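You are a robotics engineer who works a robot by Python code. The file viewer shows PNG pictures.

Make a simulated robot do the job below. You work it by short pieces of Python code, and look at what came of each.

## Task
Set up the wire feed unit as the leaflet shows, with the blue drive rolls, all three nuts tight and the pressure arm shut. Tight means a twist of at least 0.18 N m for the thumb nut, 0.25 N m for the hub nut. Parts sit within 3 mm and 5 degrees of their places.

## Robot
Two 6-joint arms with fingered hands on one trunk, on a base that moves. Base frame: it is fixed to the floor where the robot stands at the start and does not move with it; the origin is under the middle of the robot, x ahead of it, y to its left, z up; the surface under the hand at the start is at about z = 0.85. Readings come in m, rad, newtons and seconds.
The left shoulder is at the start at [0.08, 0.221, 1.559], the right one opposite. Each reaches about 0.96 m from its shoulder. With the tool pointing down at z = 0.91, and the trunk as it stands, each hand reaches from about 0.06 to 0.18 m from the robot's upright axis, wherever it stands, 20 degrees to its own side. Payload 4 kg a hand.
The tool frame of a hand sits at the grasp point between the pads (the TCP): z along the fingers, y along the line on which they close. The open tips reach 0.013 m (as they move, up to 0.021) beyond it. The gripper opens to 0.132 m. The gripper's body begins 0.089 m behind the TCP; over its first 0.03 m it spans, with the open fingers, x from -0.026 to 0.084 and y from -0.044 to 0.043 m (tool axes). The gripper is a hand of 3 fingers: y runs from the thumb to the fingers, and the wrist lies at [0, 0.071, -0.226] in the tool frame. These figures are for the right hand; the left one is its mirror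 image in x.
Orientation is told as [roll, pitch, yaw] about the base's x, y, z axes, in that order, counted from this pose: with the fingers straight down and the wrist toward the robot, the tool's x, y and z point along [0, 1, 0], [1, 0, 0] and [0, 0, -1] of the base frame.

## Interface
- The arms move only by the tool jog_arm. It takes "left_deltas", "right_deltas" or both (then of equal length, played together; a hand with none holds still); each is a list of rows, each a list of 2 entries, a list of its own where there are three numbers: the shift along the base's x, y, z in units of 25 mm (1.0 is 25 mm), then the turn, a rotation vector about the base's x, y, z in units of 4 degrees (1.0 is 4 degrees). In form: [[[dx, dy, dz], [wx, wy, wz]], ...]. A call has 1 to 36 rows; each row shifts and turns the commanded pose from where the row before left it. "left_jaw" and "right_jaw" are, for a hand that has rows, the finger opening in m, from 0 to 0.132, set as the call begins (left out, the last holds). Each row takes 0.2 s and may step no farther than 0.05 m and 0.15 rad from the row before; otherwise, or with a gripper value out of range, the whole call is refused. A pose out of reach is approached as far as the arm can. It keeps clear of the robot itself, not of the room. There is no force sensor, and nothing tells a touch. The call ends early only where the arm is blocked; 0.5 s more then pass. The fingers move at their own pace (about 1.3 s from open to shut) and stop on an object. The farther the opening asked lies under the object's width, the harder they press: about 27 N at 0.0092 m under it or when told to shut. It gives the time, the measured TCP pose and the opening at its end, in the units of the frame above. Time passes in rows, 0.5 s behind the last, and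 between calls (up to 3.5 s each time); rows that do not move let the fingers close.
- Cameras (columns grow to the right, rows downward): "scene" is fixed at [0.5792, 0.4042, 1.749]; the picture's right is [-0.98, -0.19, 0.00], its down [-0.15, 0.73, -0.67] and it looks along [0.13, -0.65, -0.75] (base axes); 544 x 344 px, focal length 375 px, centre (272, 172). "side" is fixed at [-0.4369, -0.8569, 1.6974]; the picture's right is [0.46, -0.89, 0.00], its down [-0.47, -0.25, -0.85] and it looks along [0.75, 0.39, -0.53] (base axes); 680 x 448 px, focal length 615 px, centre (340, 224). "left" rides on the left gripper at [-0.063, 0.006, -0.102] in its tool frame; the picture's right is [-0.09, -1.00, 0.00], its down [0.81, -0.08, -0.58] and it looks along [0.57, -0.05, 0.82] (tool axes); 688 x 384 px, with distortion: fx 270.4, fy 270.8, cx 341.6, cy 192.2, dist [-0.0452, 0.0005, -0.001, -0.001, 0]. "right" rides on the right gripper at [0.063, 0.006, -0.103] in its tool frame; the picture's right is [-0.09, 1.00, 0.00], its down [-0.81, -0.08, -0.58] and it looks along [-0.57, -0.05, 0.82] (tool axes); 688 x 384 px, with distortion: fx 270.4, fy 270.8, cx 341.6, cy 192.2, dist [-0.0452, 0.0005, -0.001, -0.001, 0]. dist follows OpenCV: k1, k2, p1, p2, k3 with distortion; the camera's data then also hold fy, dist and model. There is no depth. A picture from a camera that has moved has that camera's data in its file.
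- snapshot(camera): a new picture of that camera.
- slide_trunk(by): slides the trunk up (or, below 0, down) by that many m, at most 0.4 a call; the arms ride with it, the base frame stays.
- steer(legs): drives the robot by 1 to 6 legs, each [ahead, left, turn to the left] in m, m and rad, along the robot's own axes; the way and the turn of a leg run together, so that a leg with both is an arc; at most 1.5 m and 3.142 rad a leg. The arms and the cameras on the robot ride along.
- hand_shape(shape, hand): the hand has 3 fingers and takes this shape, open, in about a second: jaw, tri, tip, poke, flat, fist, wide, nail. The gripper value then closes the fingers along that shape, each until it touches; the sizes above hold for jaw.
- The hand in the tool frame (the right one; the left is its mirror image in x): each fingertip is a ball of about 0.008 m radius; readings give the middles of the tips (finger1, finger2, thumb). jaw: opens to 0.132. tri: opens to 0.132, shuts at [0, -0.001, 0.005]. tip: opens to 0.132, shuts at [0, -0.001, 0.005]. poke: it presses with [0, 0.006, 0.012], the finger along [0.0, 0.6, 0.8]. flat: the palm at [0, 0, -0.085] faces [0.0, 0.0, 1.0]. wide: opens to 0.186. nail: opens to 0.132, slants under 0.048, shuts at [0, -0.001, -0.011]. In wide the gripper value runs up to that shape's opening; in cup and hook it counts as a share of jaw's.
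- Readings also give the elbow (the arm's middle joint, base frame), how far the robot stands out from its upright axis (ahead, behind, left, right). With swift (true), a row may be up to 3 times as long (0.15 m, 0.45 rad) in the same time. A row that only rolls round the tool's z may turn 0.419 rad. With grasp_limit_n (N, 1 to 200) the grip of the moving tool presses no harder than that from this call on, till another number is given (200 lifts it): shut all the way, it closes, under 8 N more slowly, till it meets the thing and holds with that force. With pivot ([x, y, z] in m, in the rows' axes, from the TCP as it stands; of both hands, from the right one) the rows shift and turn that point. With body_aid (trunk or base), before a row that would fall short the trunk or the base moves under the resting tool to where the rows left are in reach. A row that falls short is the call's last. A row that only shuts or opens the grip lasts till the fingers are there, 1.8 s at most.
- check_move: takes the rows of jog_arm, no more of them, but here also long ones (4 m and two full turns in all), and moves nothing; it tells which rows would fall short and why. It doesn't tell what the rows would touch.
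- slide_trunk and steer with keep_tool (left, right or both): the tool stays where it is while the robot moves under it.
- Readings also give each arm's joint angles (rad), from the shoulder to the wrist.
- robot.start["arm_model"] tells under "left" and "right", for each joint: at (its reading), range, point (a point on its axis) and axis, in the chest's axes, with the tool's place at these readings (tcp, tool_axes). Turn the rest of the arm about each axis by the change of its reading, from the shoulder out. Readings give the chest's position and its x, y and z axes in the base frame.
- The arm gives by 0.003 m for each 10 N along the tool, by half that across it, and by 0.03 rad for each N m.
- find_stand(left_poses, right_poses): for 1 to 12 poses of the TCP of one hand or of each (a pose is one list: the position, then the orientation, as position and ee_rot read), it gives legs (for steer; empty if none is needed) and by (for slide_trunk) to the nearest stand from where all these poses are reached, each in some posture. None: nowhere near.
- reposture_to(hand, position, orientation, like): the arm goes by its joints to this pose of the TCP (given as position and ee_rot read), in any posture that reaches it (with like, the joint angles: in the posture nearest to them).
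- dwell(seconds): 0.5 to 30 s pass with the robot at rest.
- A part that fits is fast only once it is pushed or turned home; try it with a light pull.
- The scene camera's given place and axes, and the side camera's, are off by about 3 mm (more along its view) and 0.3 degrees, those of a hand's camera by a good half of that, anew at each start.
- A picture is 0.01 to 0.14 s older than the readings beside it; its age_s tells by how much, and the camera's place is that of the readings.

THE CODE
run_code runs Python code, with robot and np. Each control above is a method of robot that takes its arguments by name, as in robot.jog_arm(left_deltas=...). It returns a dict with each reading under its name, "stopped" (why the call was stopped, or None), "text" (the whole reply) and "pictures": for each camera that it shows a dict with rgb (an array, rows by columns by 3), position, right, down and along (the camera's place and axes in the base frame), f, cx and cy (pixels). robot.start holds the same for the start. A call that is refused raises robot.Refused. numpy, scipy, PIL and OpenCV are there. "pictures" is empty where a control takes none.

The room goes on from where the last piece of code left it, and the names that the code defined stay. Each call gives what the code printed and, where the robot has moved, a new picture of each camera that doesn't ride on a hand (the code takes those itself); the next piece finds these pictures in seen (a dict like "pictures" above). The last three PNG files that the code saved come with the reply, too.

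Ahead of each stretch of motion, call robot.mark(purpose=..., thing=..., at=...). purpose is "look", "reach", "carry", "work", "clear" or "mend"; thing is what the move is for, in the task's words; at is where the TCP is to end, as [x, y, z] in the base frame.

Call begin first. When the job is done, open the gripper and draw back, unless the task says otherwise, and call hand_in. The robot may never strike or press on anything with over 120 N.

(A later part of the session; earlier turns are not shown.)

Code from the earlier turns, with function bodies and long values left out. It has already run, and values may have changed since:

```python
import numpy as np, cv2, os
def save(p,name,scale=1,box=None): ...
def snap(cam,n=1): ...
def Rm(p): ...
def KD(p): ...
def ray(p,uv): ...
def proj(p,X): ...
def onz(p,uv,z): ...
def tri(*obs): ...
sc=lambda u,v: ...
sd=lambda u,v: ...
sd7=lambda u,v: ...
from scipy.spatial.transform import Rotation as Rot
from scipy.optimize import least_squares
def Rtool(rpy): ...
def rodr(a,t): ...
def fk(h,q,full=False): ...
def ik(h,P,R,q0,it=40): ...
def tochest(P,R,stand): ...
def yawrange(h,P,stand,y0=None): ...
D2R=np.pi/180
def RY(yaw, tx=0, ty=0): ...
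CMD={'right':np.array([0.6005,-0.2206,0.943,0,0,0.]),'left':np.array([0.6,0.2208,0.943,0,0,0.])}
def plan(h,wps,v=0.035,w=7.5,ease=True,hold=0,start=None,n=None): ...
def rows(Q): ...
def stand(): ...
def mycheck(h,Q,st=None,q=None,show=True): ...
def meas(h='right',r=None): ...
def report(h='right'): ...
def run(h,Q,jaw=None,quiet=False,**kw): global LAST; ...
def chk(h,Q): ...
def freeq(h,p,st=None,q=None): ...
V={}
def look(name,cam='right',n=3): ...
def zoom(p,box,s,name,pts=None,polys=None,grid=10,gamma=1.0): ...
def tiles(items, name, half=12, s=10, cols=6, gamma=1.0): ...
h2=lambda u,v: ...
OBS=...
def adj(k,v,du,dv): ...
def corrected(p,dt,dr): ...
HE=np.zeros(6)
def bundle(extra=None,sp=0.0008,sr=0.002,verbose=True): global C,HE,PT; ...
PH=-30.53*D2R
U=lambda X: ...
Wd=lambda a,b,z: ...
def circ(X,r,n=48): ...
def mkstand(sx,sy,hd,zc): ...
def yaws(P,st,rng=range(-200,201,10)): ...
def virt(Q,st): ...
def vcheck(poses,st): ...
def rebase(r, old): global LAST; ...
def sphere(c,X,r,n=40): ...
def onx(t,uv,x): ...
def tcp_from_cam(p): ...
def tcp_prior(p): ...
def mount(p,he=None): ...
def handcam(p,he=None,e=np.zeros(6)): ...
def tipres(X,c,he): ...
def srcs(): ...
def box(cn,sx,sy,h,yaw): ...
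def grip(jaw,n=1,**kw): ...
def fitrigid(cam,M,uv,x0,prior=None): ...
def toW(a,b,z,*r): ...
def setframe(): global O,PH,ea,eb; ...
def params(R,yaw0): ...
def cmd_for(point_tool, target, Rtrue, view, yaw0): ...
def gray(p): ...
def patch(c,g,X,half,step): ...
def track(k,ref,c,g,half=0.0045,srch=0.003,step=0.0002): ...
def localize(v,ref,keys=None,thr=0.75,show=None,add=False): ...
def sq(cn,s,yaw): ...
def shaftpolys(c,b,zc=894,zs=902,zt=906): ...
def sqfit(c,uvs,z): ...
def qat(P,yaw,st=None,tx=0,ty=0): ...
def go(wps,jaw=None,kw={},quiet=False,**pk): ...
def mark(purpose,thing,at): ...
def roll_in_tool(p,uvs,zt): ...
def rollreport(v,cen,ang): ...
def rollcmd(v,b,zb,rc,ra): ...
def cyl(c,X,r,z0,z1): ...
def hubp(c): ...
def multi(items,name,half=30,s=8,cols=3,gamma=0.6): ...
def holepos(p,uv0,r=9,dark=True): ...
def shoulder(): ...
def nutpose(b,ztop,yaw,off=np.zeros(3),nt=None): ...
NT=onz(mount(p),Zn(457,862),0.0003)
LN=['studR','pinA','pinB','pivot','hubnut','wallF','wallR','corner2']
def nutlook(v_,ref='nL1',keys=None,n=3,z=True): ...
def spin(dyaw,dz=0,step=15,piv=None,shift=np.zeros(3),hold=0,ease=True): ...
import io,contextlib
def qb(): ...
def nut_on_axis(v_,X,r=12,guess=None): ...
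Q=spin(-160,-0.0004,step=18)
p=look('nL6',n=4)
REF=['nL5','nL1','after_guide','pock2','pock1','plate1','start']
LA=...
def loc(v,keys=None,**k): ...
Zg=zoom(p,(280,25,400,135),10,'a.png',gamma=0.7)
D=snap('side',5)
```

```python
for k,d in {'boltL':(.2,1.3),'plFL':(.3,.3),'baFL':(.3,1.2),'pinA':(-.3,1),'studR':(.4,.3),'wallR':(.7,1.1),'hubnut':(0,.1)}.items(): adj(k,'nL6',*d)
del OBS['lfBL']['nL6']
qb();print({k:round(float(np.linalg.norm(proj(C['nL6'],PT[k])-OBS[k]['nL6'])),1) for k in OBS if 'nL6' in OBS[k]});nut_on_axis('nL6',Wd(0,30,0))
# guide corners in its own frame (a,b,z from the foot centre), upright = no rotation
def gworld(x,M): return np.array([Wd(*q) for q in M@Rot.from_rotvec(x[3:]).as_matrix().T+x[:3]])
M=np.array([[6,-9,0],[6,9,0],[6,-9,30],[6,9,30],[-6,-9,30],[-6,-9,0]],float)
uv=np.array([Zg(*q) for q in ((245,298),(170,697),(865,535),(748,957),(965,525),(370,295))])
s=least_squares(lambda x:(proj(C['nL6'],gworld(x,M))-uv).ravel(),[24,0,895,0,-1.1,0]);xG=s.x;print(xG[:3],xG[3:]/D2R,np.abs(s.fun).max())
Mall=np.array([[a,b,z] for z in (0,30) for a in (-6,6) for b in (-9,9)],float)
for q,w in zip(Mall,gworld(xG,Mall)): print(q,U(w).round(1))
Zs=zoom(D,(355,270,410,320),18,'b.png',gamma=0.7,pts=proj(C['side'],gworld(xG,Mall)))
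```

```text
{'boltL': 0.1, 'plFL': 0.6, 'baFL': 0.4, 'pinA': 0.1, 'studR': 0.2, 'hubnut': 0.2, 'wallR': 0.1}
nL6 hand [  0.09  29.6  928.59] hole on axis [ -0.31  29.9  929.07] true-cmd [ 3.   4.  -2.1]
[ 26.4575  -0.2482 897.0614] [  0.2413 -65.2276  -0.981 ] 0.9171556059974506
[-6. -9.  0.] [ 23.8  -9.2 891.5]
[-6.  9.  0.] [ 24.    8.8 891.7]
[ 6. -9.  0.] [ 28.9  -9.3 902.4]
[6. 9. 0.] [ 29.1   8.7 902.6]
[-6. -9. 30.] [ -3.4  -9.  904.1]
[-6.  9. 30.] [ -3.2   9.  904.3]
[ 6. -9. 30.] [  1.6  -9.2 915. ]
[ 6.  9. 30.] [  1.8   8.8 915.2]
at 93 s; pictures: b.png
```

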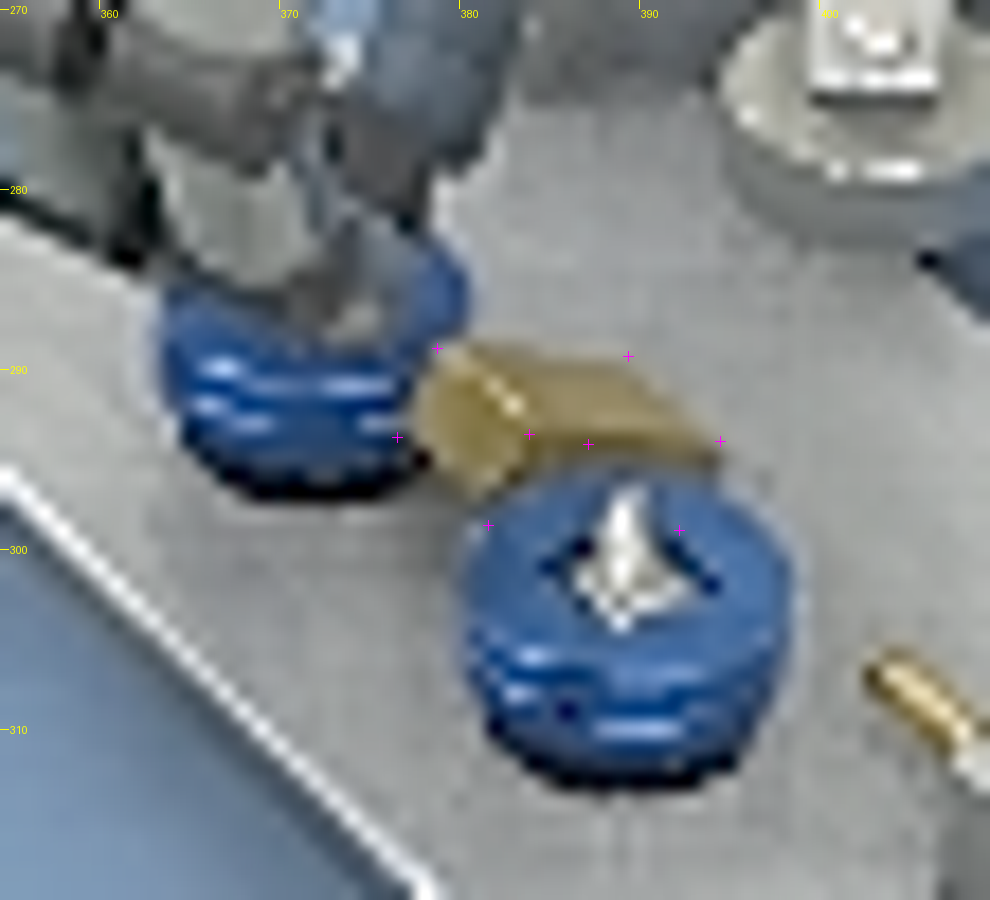

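```python
TH=np.array([-0.0001,-0.0209,0.0045]);OFF=np.array([3.2,3.7,-2.1])*1e-3;YA=PH/D2R
def tpose(a,b,z,tx,yaw=None,pt=None,ty=0):
    yaw=YA if yaw is None else yaw;pt=TH if pt is None else pt
    return np.r_[Wd(a,b,z)-RY(yaw,tx,ty)@pt-OFF,yaw,tx,ty]
mark('mend','brass wire guide',tpose(-14,0,924,-25))
grip(0.028,quiet=True)
c0=CMD['right'].copy();c0[2]+=0.018
c1=tpose(-8,8,945,-12,-110,pt=np.zeros(3));c2=tpose(-14,0,924,-25);c1b=tpose(-14,0,932,-23,-45)
go([c0,c1,c1b,c2],jaw=0.024,v=0.02,w=8,hold=1)
p=look('m1',n=4);save(p,'a.png',2);loc('m1',show='b.png')
```

```text
t 100.0 stopped None | cmd [  0.4737  -0.4851   0.939  -30.5114 -25.       0.    ] 
  err mm [ 5.4  3.6 -2. ] deg [-0.05 -0.28  0.02] open 0.0231 chest [-0.1175, -0.0744, 1.5837] 
  q [1.025, 0.22, 0.0, 1.307, 0.002, -1.784, -0.003] tips [[0.0124, 0.0198, 0.0054], [-0.0123, 0.0201, 0.0052], [-0.0007, -0.0211, 0.0038]]
m1 {'boltR': (0.95, 0.2), 'plFR': (0.89, 2.2), 'pinB': (0.91, 0.1), 'studR': (0.94, 0.4), 'nut2': (0.96, 0.4)}
  true-cmd mm [ 4.6  2.7 -1.2] deg [-0.08 -0.33 -0.1 ] corr [-0.3 -0.8  0.4]
at 100 s; pictures: scene, side, a.png, b.png
```

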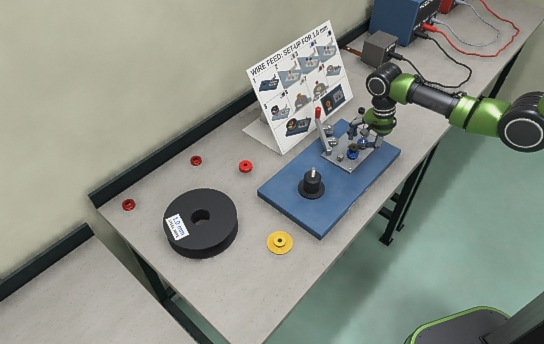

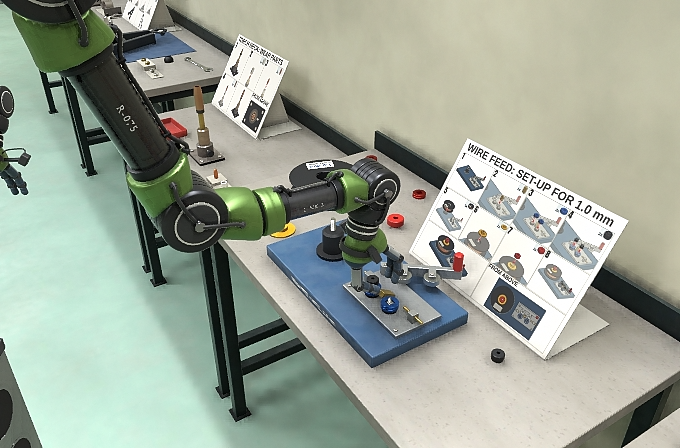

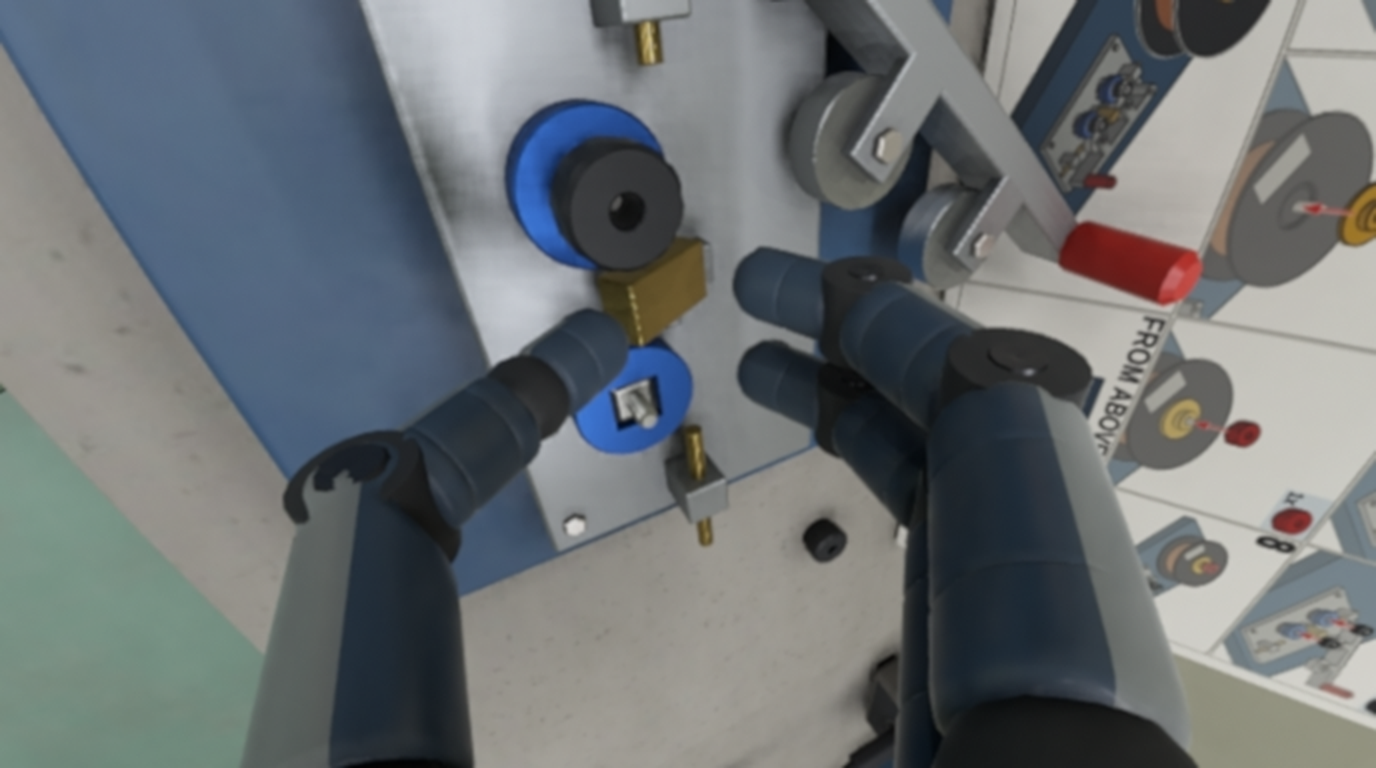

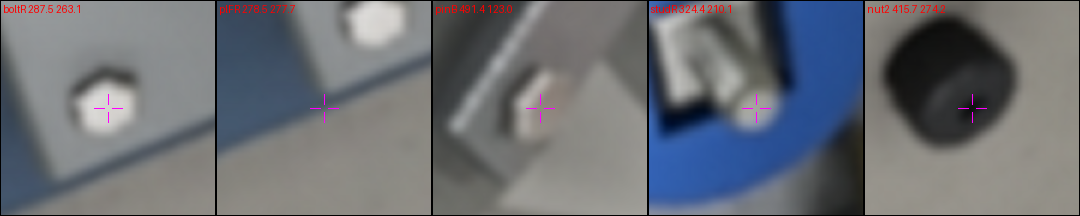

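```python
loc('m1',['boltR','pinB','studR','nut2'],add=True)
OBS['pinA']['m1']=h2(890,147);OBS['plFR']['m1']=(278.7,276.3);OBS['tubeIn']['m1']=h2(651,64);OBS['knob']['m1']=h2(1183,279)
qb();print({k:round(float(np.linalg.norm(proj(C['m1'],PT[k])-OBS[k]['m1'])),1) for k in OBS if 'm1' in OBS[k]})
nut_on_axis('m1',Wd(0,30,0),guess=Wd(0,30,929),r=13)
P,R=C['m1']['pose'];print('thumb',U(P+R@TH))
Zg2=zoom(p,(285,105,375,185),13,'a.png',gamma=0.55,pts=proj(C['m1'],gworld(xG,Mall)))
```

```text
m1 {'boltR': (0.95, 0.3), 'pinB': (0.91, 0.1), 'studR': (0.94, 0.2), 'nut2': (0.96, 0.4)}
  true-cmd mm [ 4.5  2.7 -1.2] deg [-0.08 -0.3  -0.09] corr [-0.3 -0.9  0.4]
{'boltR': 0.0, 'plFR': 0.6, 'knob': 0.5, 'pinA': 0.1, 'pinB': 0.5, 'studR': 0.4, 'nut2': 0.5, 'tubeIn': 0.2}
m1 hand [  6.5   -0.83 937.89] hole on axis [ -0.2   29.8  929.61] true-cmd [ 4.5  2.7 -1.7]
thumb [-12.3693  -0.2285 924.3237]
at 100 s; pictures: a.png
```

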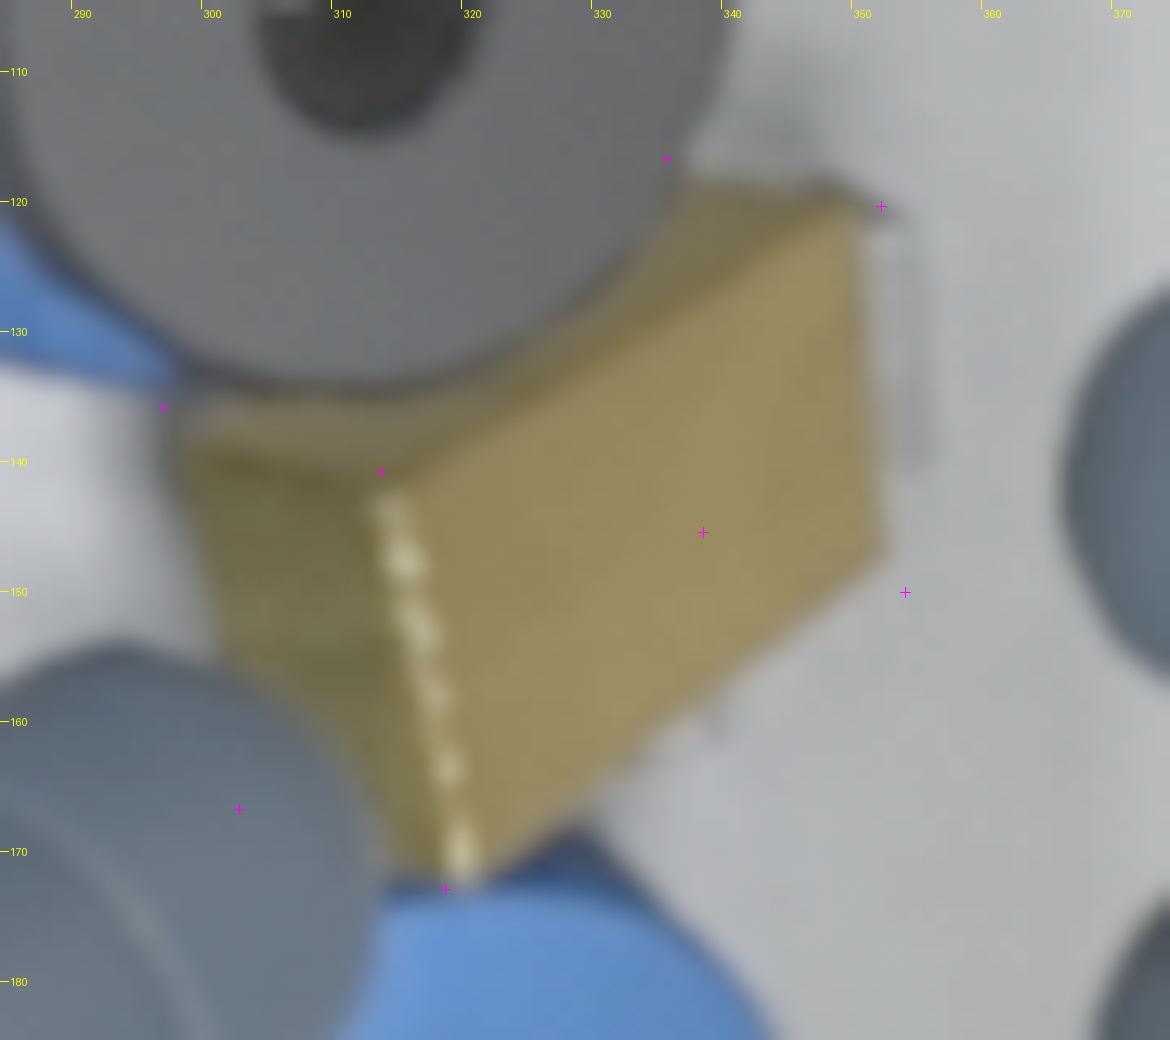

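```python
M2=np.array([[6,9,0],[6,-9,0],[6,9,30],[6,-9,30],[-6,9,30]],float);uv2=np.array([Zg2(*q) for q in ((857,205),(892,555),(385,492),(465,900),(180,437))])
uv=np.array([Zg(*q) for q in ((245,298),(170,697),(865,535),(748,957),(965,525),(370,295))])
s=least_squares(lambda x:np.r_[(proj(C['nL6'],gworld(x,M))-uv).ravel(),(proj(C['m1'],gworld(x,M2))-uv2).ravel()],xG);xG=s.x;print(xG[:3],xG[3:]/D2R,np.abs(s.fun).max())
for q,w in zip(Mall,gworld(xG,Mall)): print(q,U(w).round(1))
OFF=np.array([4.3,2.9,-1.7])*1e-3
go([tpose(-13.5,0,910,-25),tpose(-12.5,0,898.5,-25)],v=0.008,hold=1)
p=look('m2',n=3);loc('m2',['boltR','pinB','studR','nut2','plFR']);P,R=C['m2']['pose'];print('thumb',U(P+R@TH))
zoom(p,(250,90,430,230),7,'a.png',gamma=0.6,pts=proj(C['m2'],gworld(xG,Mall)))
```

```text
[ 26.0868  -0.0337 896.6111] [  0.9859 -62.9635   0.0027] 2.108117645414268
[-6. -9.  0.] [ 23.4  -9.  891.1]
[-6.  9.  0.] [ 23.3   9.  891.4]
[ 6. -9.  0.] [ 28.9  -9.1 901.8]
[6. 9. 0.] [ 28.7   8.9 902.1]
[-6. -9. 30.] [ -3.3  -9.4 904.8]
[-6.  9. 30.] [ -3.4   8.6 905. ]
[ 6. -9. 30.] [  2.2  -9.5 915.5]
[ 6.  9. 30.] [  2.    8.5 915.7]
t 101.3 stopped None | cmd [  0.474   -0.485    0.9131 -30.5114 -25.       0.    ] 
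  err mm [ 4.9  2.5 -0.8] deg [ 0.01 -0.18 -0.09] open 0.0231 chest [-0.1176, -0.0743, 1.5837] 
  q [1.026, 0.237, 0.0, 1.21, 0.002, -1.703, -0.003] tips [[0.0124, 0.0198, 0.0054], [-0.0123, 0.0201, 0.0052], [-0.0007, -0.0211, 0.0038]]
m2 {'boltR': (0.97, 0.3), 'pinB': (0.9, 0.1), 'studR': (0.84, 0.4), 'nut2': (0.97, 0.4), 'plFR': (0.99, 0.2)}
  true-cmd mm [ 4.   2.4 -0.7] deg [-0.07 -0.27 -0.12] corr [-0.8 -0.1  0.1]
thumb [-12.4641  -0.524  899.4308]
at 101 s; pictures: scene, side, a.png
```

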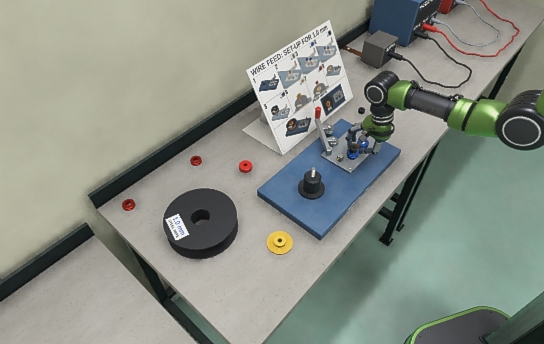

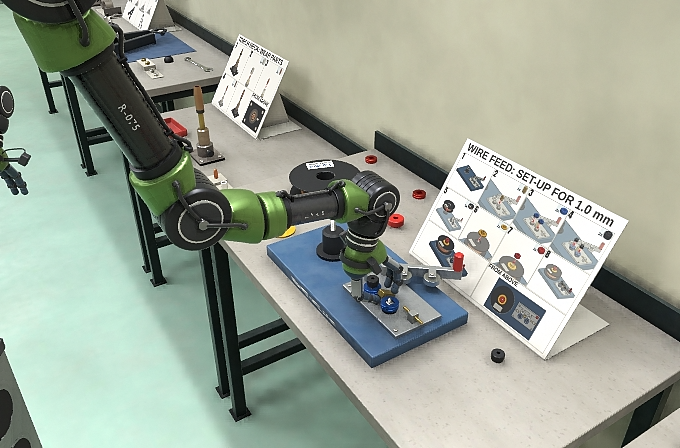

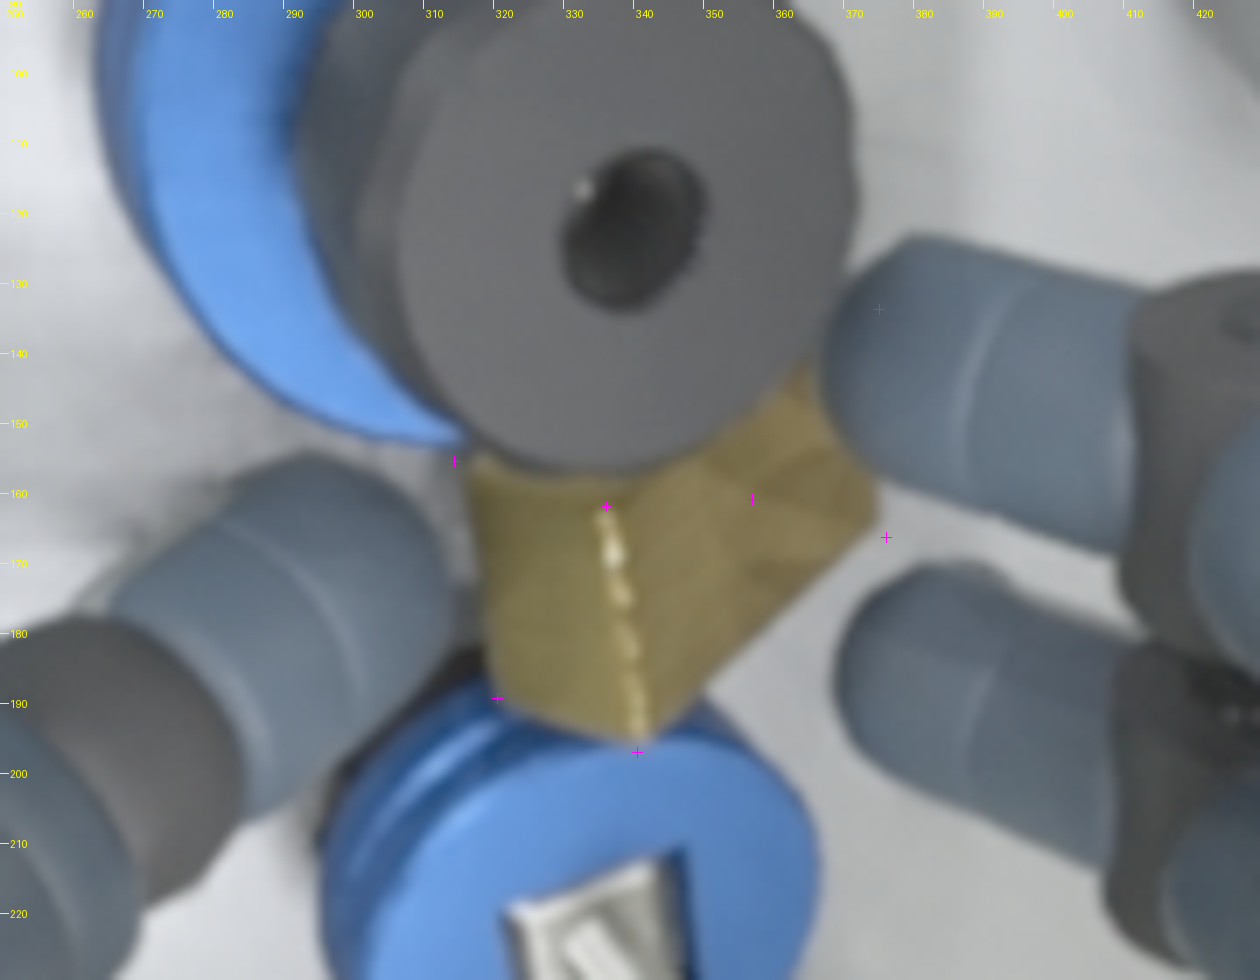

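```python
OFF=np.array([4.0,2.5,-0.9])*1e-3
go([tpose(-9,0,897.6,-25),tpose(-5,0,898,-25),tpose(-2.5,0,901,-25),tpose(-1.8,0,904.5,-25)],v=0.0025,hold=1)
p=look('m3',n=3);loc('m3',['boltR','pinB','studR','nut2','plFR']);P,R=C['m3']['pose'];print('thumb',U(P+R@TH))
Zg3=zoom(p,(250,90,430,230),7,'a.png',gamma=0.6)
D=snap('side',4);Zs=zoom(D,(355,265,415,315),18,'b.png',gamma=0.7)
```

```text
t 103.7 stopped None | cmd [  0.4835  -0.49     0.9183 -30.5114 -25.       0.    ] 
  err mm [ 5.   3.  -2.2] deg [ 0.01 -0.18 -0.09] open 0.0231 chest [-0.1176, -0.0743, 1.5837] 
  q [1.023, 0.267, 0.0, 1.176, 0.003, -1.702, 0.0] tips [[0.0124, 0.0198, 0.0054], [-0.0123, 0.0201, 0.0052], [0.0007, -0.022, 0.0057]]
m3 {'boltR': (0.98, 0.3), 'pinB': (0.94, 0.1), 'studR': (0.9, 0.4), 'nut2': (0.96, 0.4), 'plFR': (0.99, 0.3)}
  true-cmd mm [ 4.5  3.5 -2.7] deg [-0.03 -0.25 -0.16] corr [-0.3  0.1 -0.6]
thumb [ -1.8232   1.1422 902.5887]
at 104 s; pictures: scene, side, a.png, b.png
```

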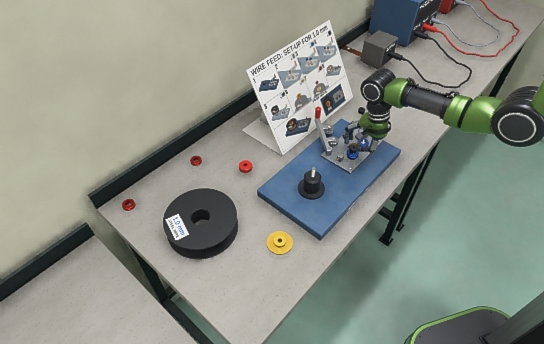

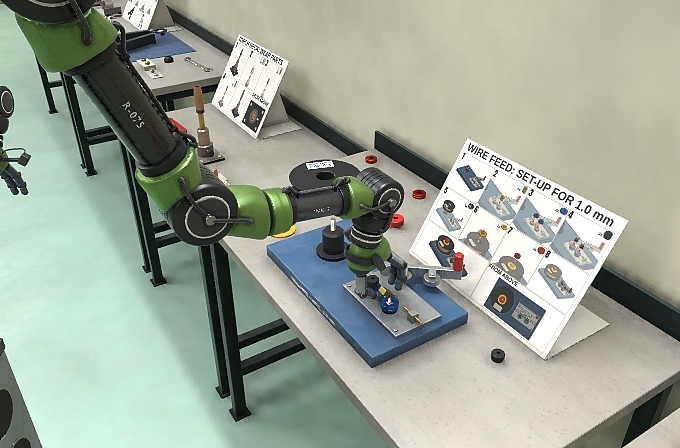

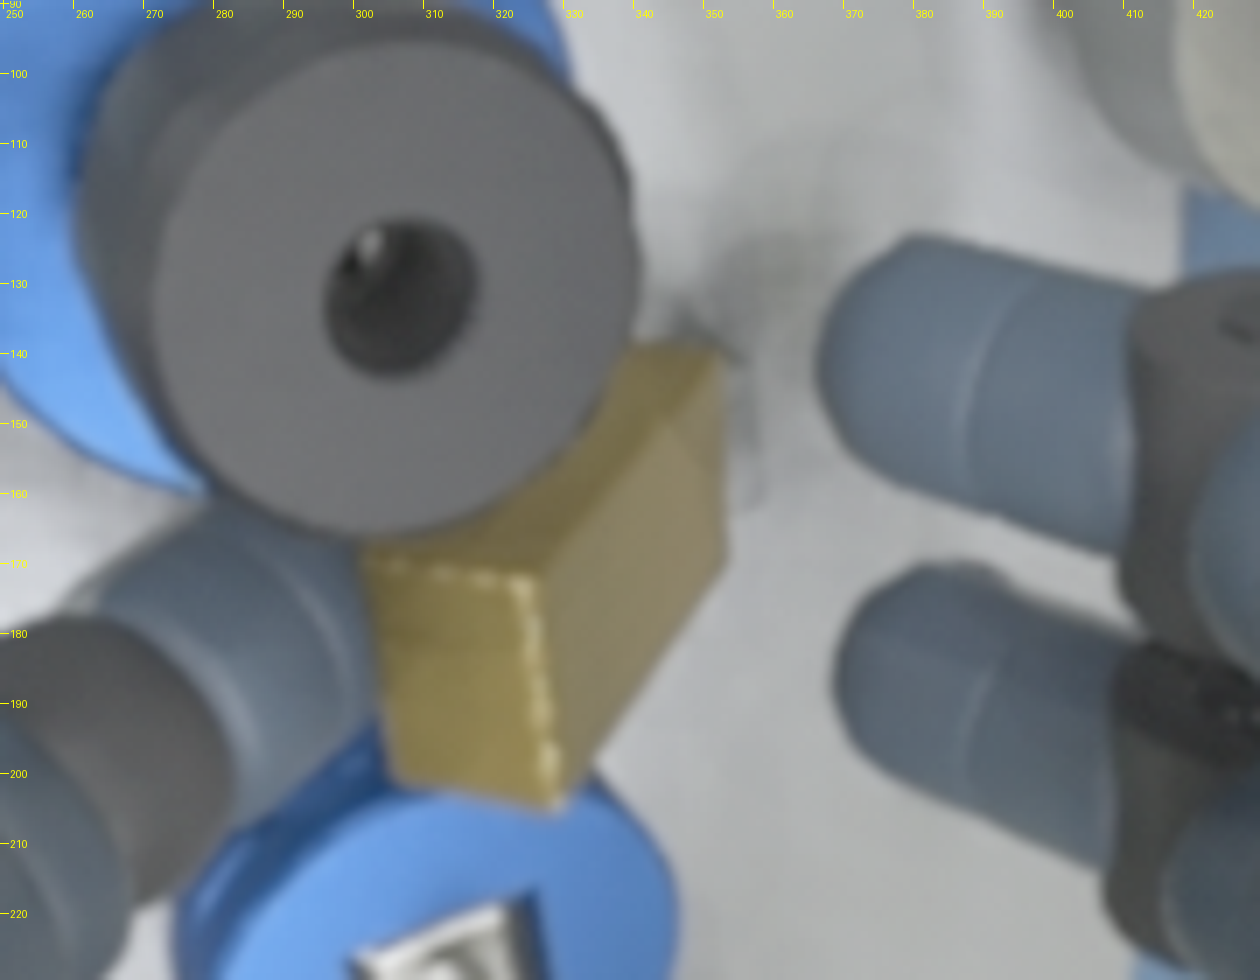

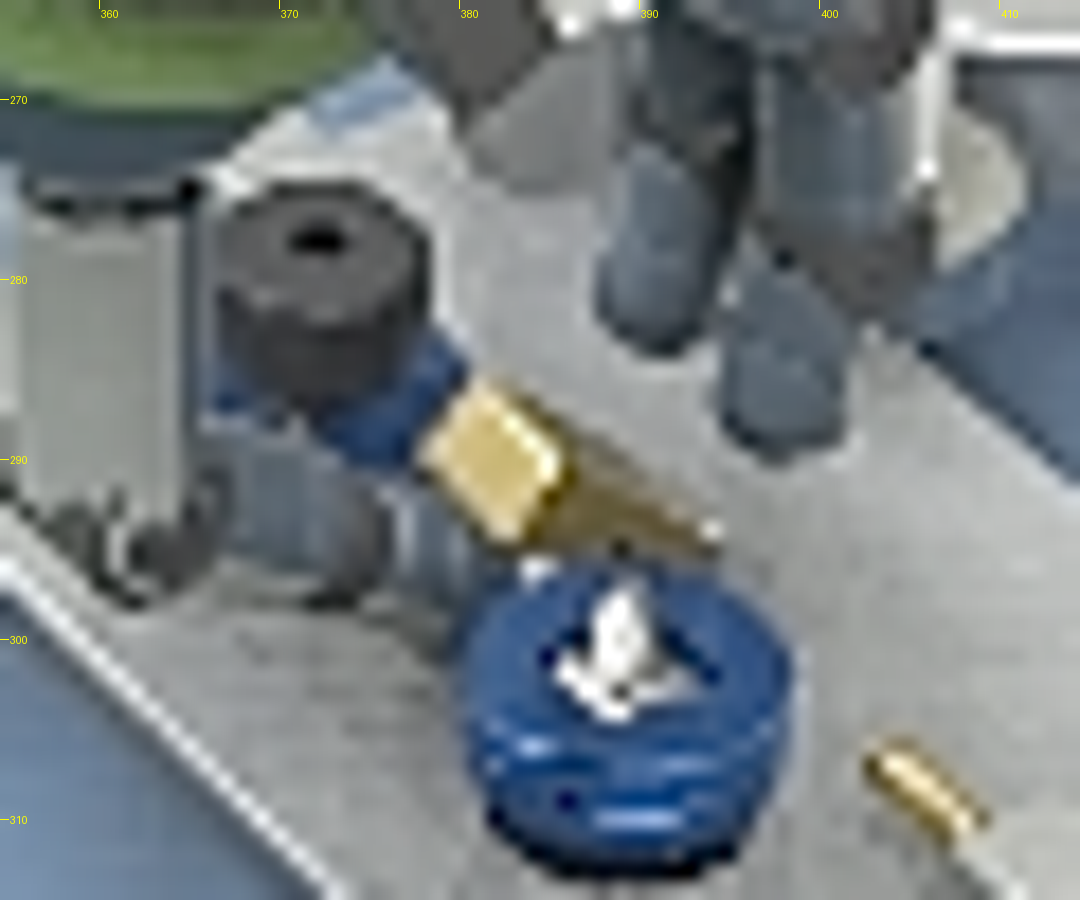

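```python
M3=np.array([[6,9,0],[6,-9,0],[6,9,30],[6,-9,30],[-6,9,30],[-6,-9,30]],float)
def fitguide(v_,uv,Mx=M3,x0=None):
    s=least_squares(lambda x:np.r_[(proj(C[v_],gworld(x,Mx))-uv).ravel(),x[1]/1.0],xG if x0 is None else x0);x=s.x
    print('foot',x[:3].round(1),'rot',(x[3:]/D2R).round(1),'res',np.abs(s.fun).max().round(2))
    W=np.array([U(w) for w in gworld(x,Mall)]);print(' front foot',W[:2].mean(0).round(1),'back foot',W[2:4].mean(0).round(1),'front top',W[4:6].mean(0).round(1),'back top',W[6:].mean(0).round(1));return x
xG=fitguide('m3',np.array([Zg3(*q) for q in ((720,343),(731,565),(528,572),(556,818),(357,557),(392,783))]))
OFF=np.array([4.5,3.3,-2.5])*1e-3
go([tpose(-1.2,0,906.5,-25),tpose(0.3,0,910.5,-25)],v=0.002,hold=1)
p=look('m4',n=3);loc('m4',['boltR','pinB','studR','nut2','plFR']);P,R=C['m4']['pose'];print('thumb',U(P+R@TH))
Zg3=zoom(p,(250,90,430,230),7,'a.png',gamma=0.6)
```

```text
foot [ 25.4   0.1 895.4] rot [  2.8 -48.4  -1.4] res 1.27
 front foot [ 21.4   0.4 890.9] back foot [ 29.3  -0.1 899.9] front top [ -1.1  -0.6 910.8] back top [  6.9  -1.1 919.8]
t 105.7 stopped None | cmd [  0.4849  -0.4919   0.9259 -30.5114 -25.       0.    ] 
  err mm [ 5.7  2.6 -1.9] deg [-0.05 -0.28 -0.09] open 0.0248 chest [-0.1174, -0.0744, 1.5837] 
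  q [1.026, 0.269, 0.0, 1.199, 0.002, -1.724, -0.002] tips [[0.0124, 0.0198, 0.0054], [-0.0123, 0.0201, 0.0052], [0.0011, -0.0209, 0.0042]]
m4 {'boltR': (0.96, 0.2), 'pinB': (0.94, 0.1), 'studR': (0.96, 0.3), 'nut2': (0.94, 0.4), 'plFR': (0.96, 1.1)}
  true-cmd mm [ 4.5  2.7 -2.7] deg [-0.07 -0.29 -0.16] corr [-0.2  0.2 -0.3]
thumb [  0.6637  -0.476  910.196 ]
at 106 s; pictures: scene, side, a.png
```

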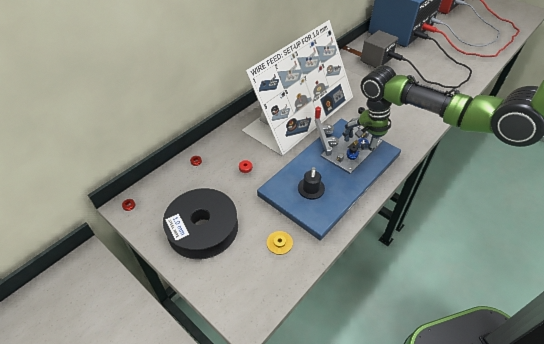

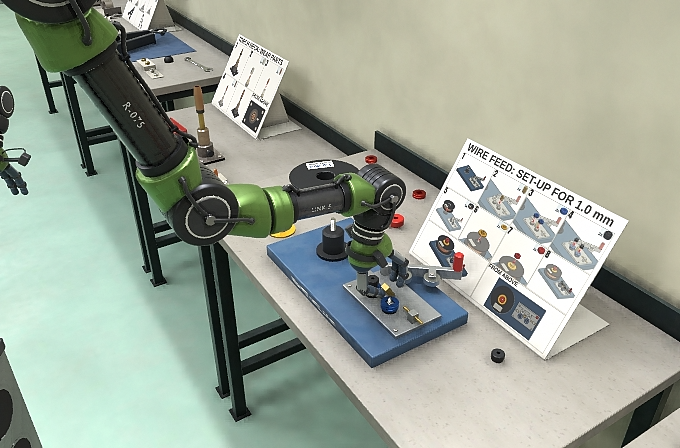

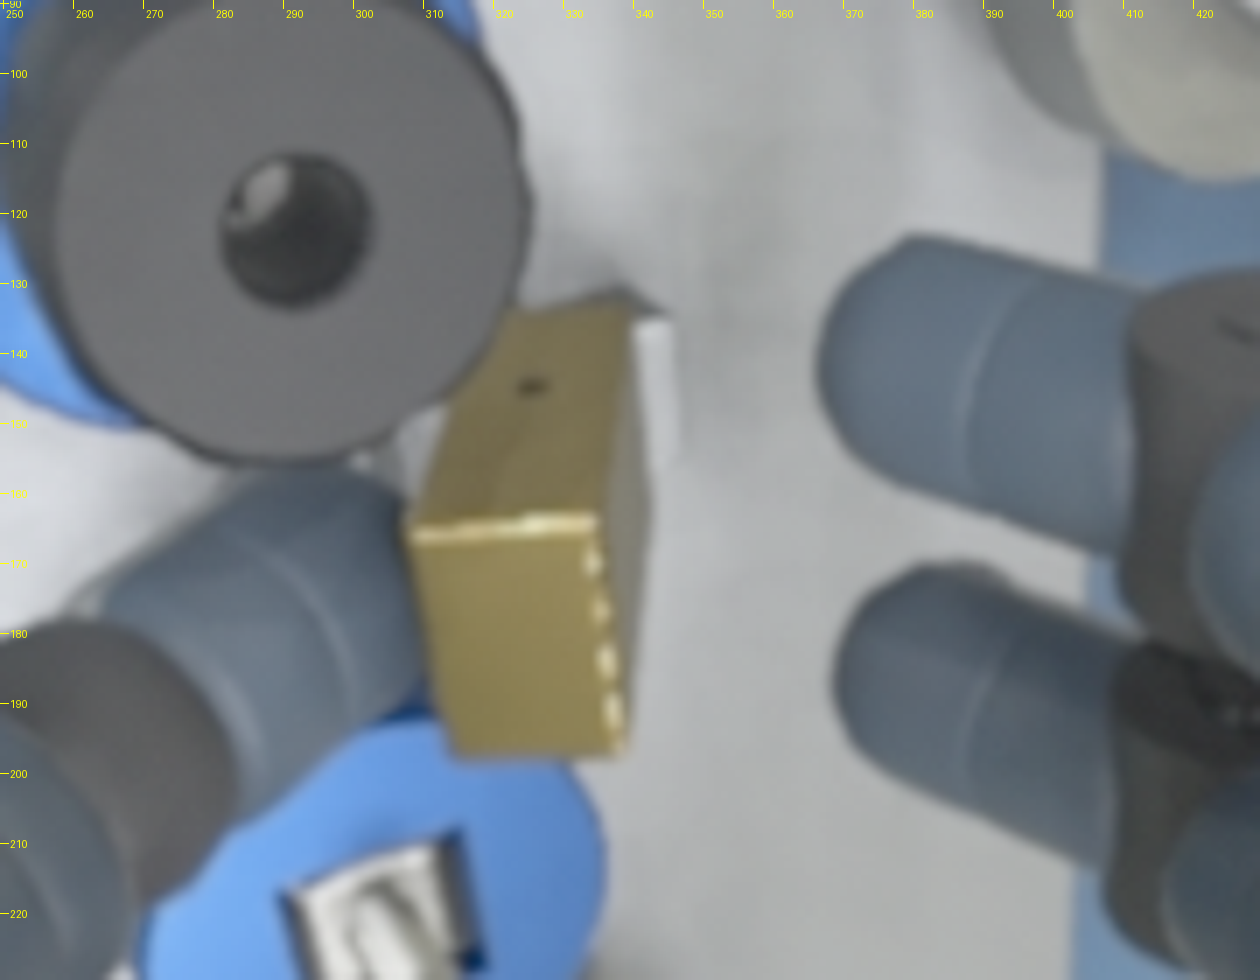

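```python
xG=fitguide('m4',np.array([Zg3(*q) for q in ((630,300),(654,505),(598,512),(628,762),(405,530),(450,762))]))
c=C['m4']
wall=lambda a0,a1,z:proj(c,np.array([Wd(a0,-6,z),Wd(a1,-6,z),Wd(a1,6,z),Wd(a0,6,z),Wd(a0,-6,z)]))
zoom(p,(295,115,365,205),11,'a.png',gamma=0.6,pts=proj(c,gworld(xG,Mall)),polys=[wall(29.5,33.5,896),wall(26.5,33.5,888)])
```

```text
foot [ 24.3  -0.2 895.9] rot [  2.6 -28.6   0.2] res 0.95
 front foot [ 19.1  -0.2 893.1] back foot [ 29.6  -0.3 898.8] front top [  4.7  -1.5 919.4] back top [ 15.2  -1.6 925.1]
at 106 s; pictures: a.png
```

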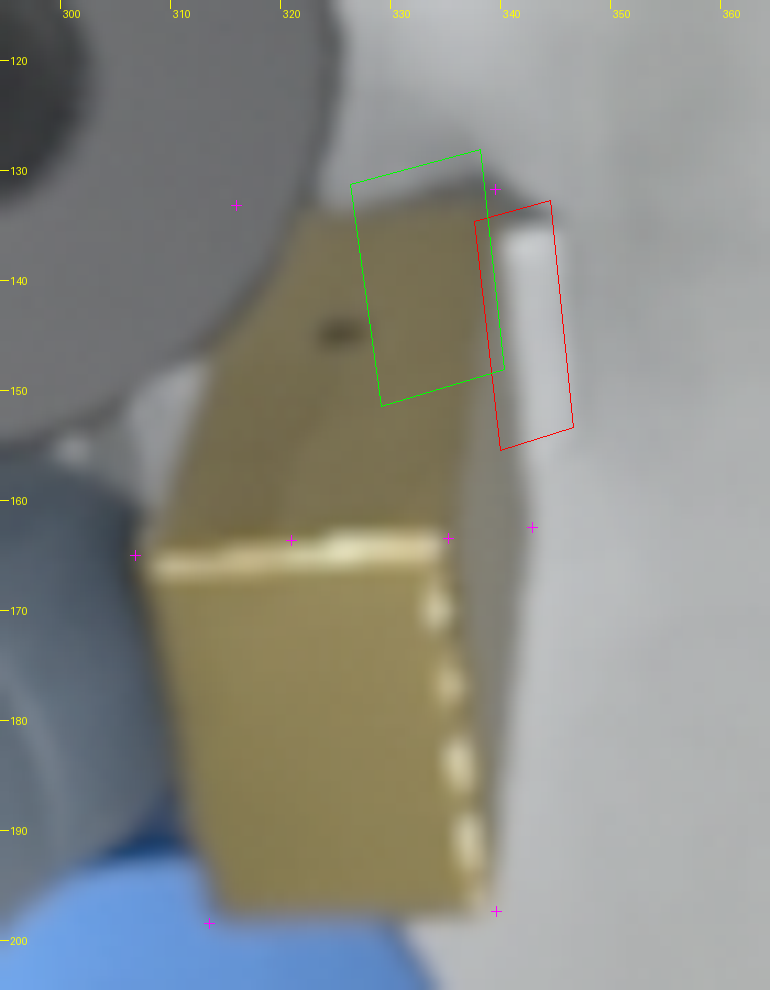

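```python
c1=CMD['right'].copy();c1[:3]+=RY(*c1[3:])@np.array([0.0002,-0.0035,0.0005])
run('right',plan('right',[c1],n=2,hold=3),jaw=0.0,grasp_limit_n=6)
p=look('m5',n=3);loc('m5',['boltR','pinB','studR','nut2','plFR']);P,R=C['m5']['pose'];print('tcp',U(P))
Zg3=zoom(p,(260,100,410,225),9,'a.png',gamma=0.6)
```

```text
t 107.2 stopped None | cmd [  0.4824  -0.4902   0.924  -30.5114 -25.       0.    ] 
  err mm [ 4.7  2.3 -1.8] deg [-0.05 -0.28 -0.09] open 0.0076 chest [-0.1174, -0.0744, 1.5836] 
  q [1.026, 0.262, 0.0, 1.204, 0.002, -1.723, -0.003] tips [[0.0126, 0.0104, 0.0059], [-0.0117, 0.0101, 0.0049], [0.0003, -0.014, 0.0045]]
m5 {'boltR': (0.97, 0.2), 'pinB': (0.94, 0.1), 'studR': (0.91, 0.4), 'nut2': (0.96, 0.3), 'plFR': (0.97, 0.8)}
  true-cmd mm [ 4.7  2.3 -2.2] deg [-0.05 -0.31 -0.15] corr [-0.3  0.4 -0.2]
tcp [ 15.0653  -0.4467 921.7994]
at 107 s; pictures: scene, side, a.png
```

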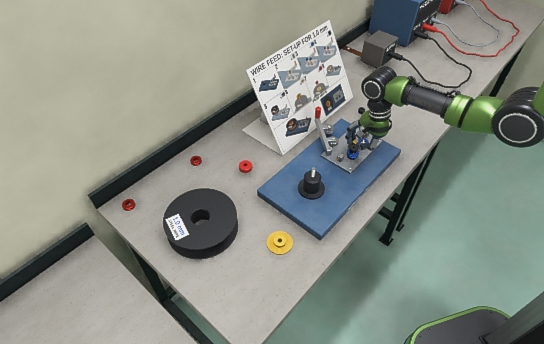

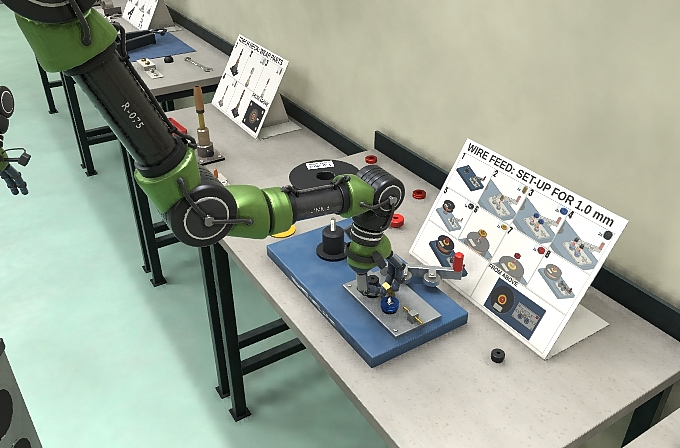

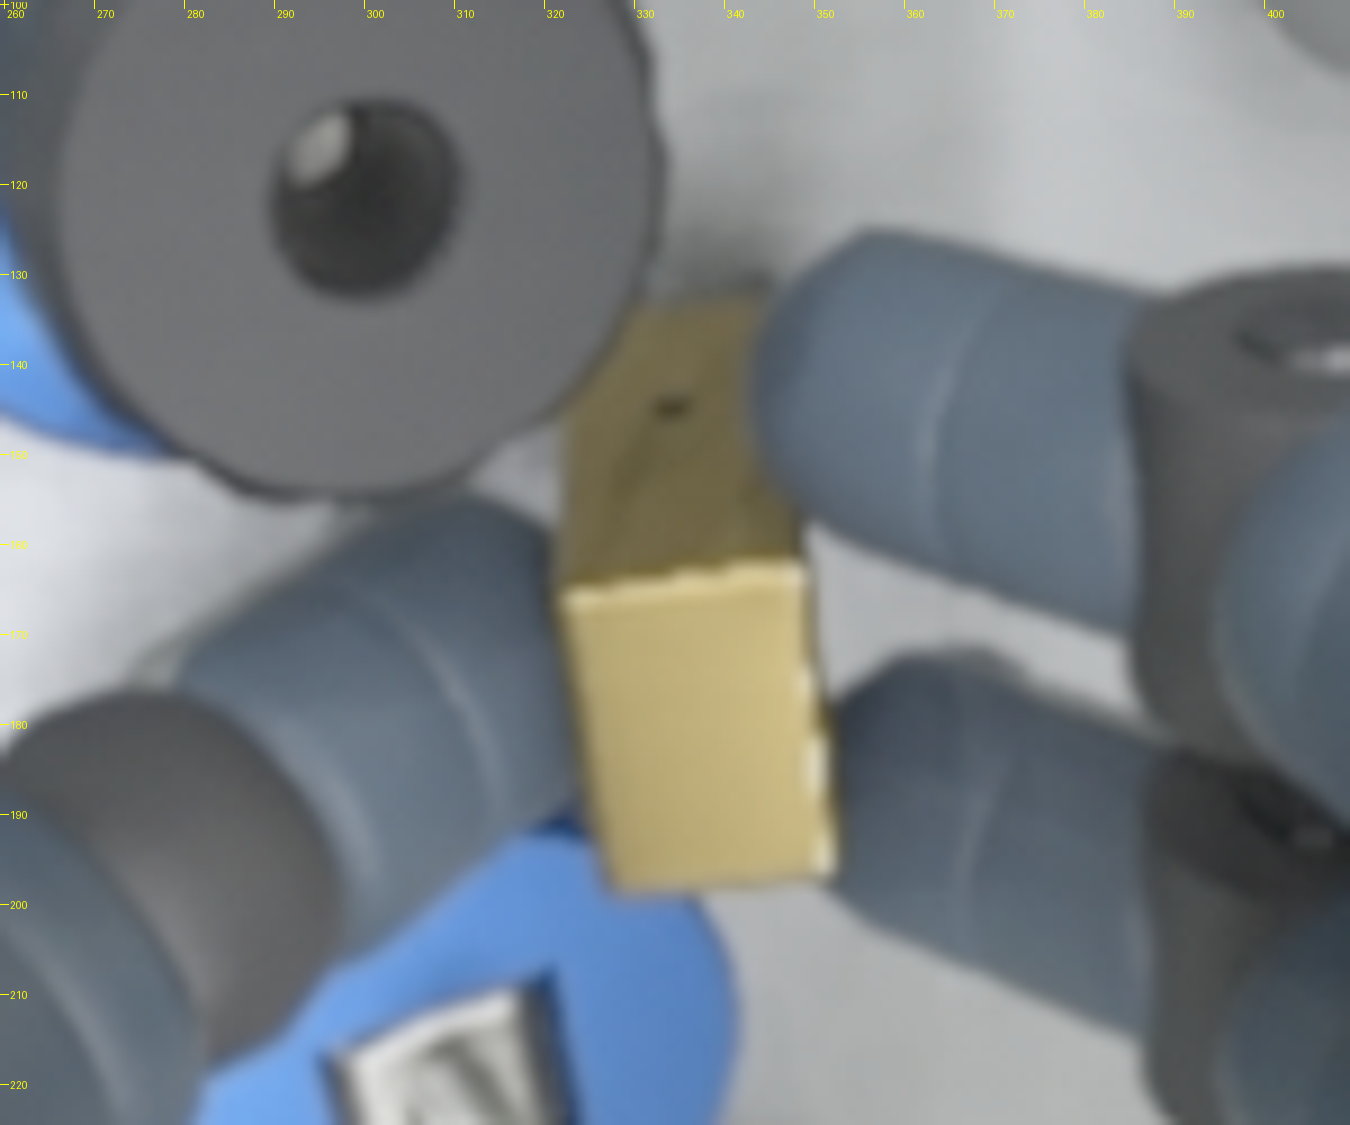

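```python
# guide in tool axes: x along its length, y across its thickness, z down from the top
GM2=np.array([[9,-6,0],[9,6,0],[-9,-6,0],[-9,6,0],[9,6,30],[9,0,15]])*1e-3
uv=np.array([Zg3(*q) for q in ((552,588),(810,558),(610,903),(842,884),(775,288),(672,407))])
xg,e=fitrigid(mount(p),GM2,uv,np.array([0.0003,-.002,0,0,0,0]),np.array([.0002,.01,.01,.3,.3,.5]));print(xg[:3]*1e3,xg[3:]/D2R,e)
Rg=Rot.from_rotvec(xg[3:]).as_matrix();foot=xg[:3]+Rg@[0,0,.03];print('foot',foot*1e3,U(P+R@foot),'top',U(P+R@xg[:3]))
Rt=RY(YA)@Rg.T
c1=cmd_for(foot,Wd(19.8,0,895.5),Rt,'m5',YA);c2=c1.copy();c2[2]-=0.0075;print(c1)
for c_ in (c1,c2): print(freeq('right',c_+np.r_[OFF,0,0,0]))
```

```text
[ 0.3025 -1.1152 -5.3499] [ 2.4342  1.3695 -0.4155] 1.4848934386237147
foot [ 1.0147 -2.3918 24.6145] [ 23.4208   0.5918 898.5243] top [ 11.7723  -0.1441 926.1607]
[  0.4876  -0.4933   0.9224 -30.7456  -2.1494  -1.4762]
(array([ 1.0098,  0.7172,  0.    ,  0.4157, -0.0152, -1.7955,  0.0243]), np.float64(0.00019330100273587717))
(array([ 1.0099,  0.8062,  0.    ,  0.2116, -0.0149, -1.6789,  0.026 ]), np.float64(0.0008642877490630767))
at 107 s; pictures: none, as the robot has not moved
```

```python
def gpose(a,b,z,tilt,v_):
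    Rt=RY(YA,tilt)@Rg.T;return cmd_for(foot,Wd(a,b,z),Rt,v_,YA)
go([gpose(22.3,0.3,900.5,-19,'m5'),gpose(20.6,0.1,900.5,-10,'m5'),gpose(19.9,0,899.5,-2.5,'m5')],v=0.005,w=4,hold=1)
p=look('m6',n=3);loc('m6',['boltR','pinB','pinA','studR','nut2','plFR','inTop','pivot','boltL','plFL']);P,R=C['m6']['pose'];print('foot',U(P+R@foot),'top',U(P+R@xg[:3]))
Zg3=zoom(p,(270,100,410,215),9,'a.png',gamma=0.6,pts=proj(mount(p),GM2@Rg.T+xg[:3]))
D=snap('side',4);Zs=zoom(D,(360,260,415,315),18,'b.png',gamma=0.7,pts=proj(C['side'],P+(np.array([[x,y,z] for x in(-.009,.009) for y in (-.006,.006) for z in (0,.03)])@Rg.T+xg[:3])@R.T))
```

```text
t 109.8 stopped None | cmd [  0.4868  -0.4928   0.9264 -30.7417  -4.6494  -1.4596] 
  err mm [ 4.2  2.6 -1.6] deg [-0.   -0.06 -0.08] open 0.0076 chest [-0.1169, -0.0732, 1.5829] 
  q [1.014, 0.599, 0.0, 0.668, -0.01, -1.88, 0.024] tips [[0.0126, 0.0104, 0.0059], [-0.0117, 0.0101, 0.0049], [0.0003, -0.014, 0.0045]]
m6 {'boltR': (0.97, 0.1), 'pinB': (0.89, 0.0), 'studR': (0.98, 0.2), 'plFR': (0.96, 0.9)}
  true-cmd mm [ 4.1  3.  -3.2] deg [-0.01 -0.13 -0.19] corr [ 0.3 -0.1 -0.5]
foot [ 18.9785   0.3043 898.5276] top [ 17.7605   0.3351 928.5029]
at 110 s; pictures: scene, side, a.png, b.png
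```

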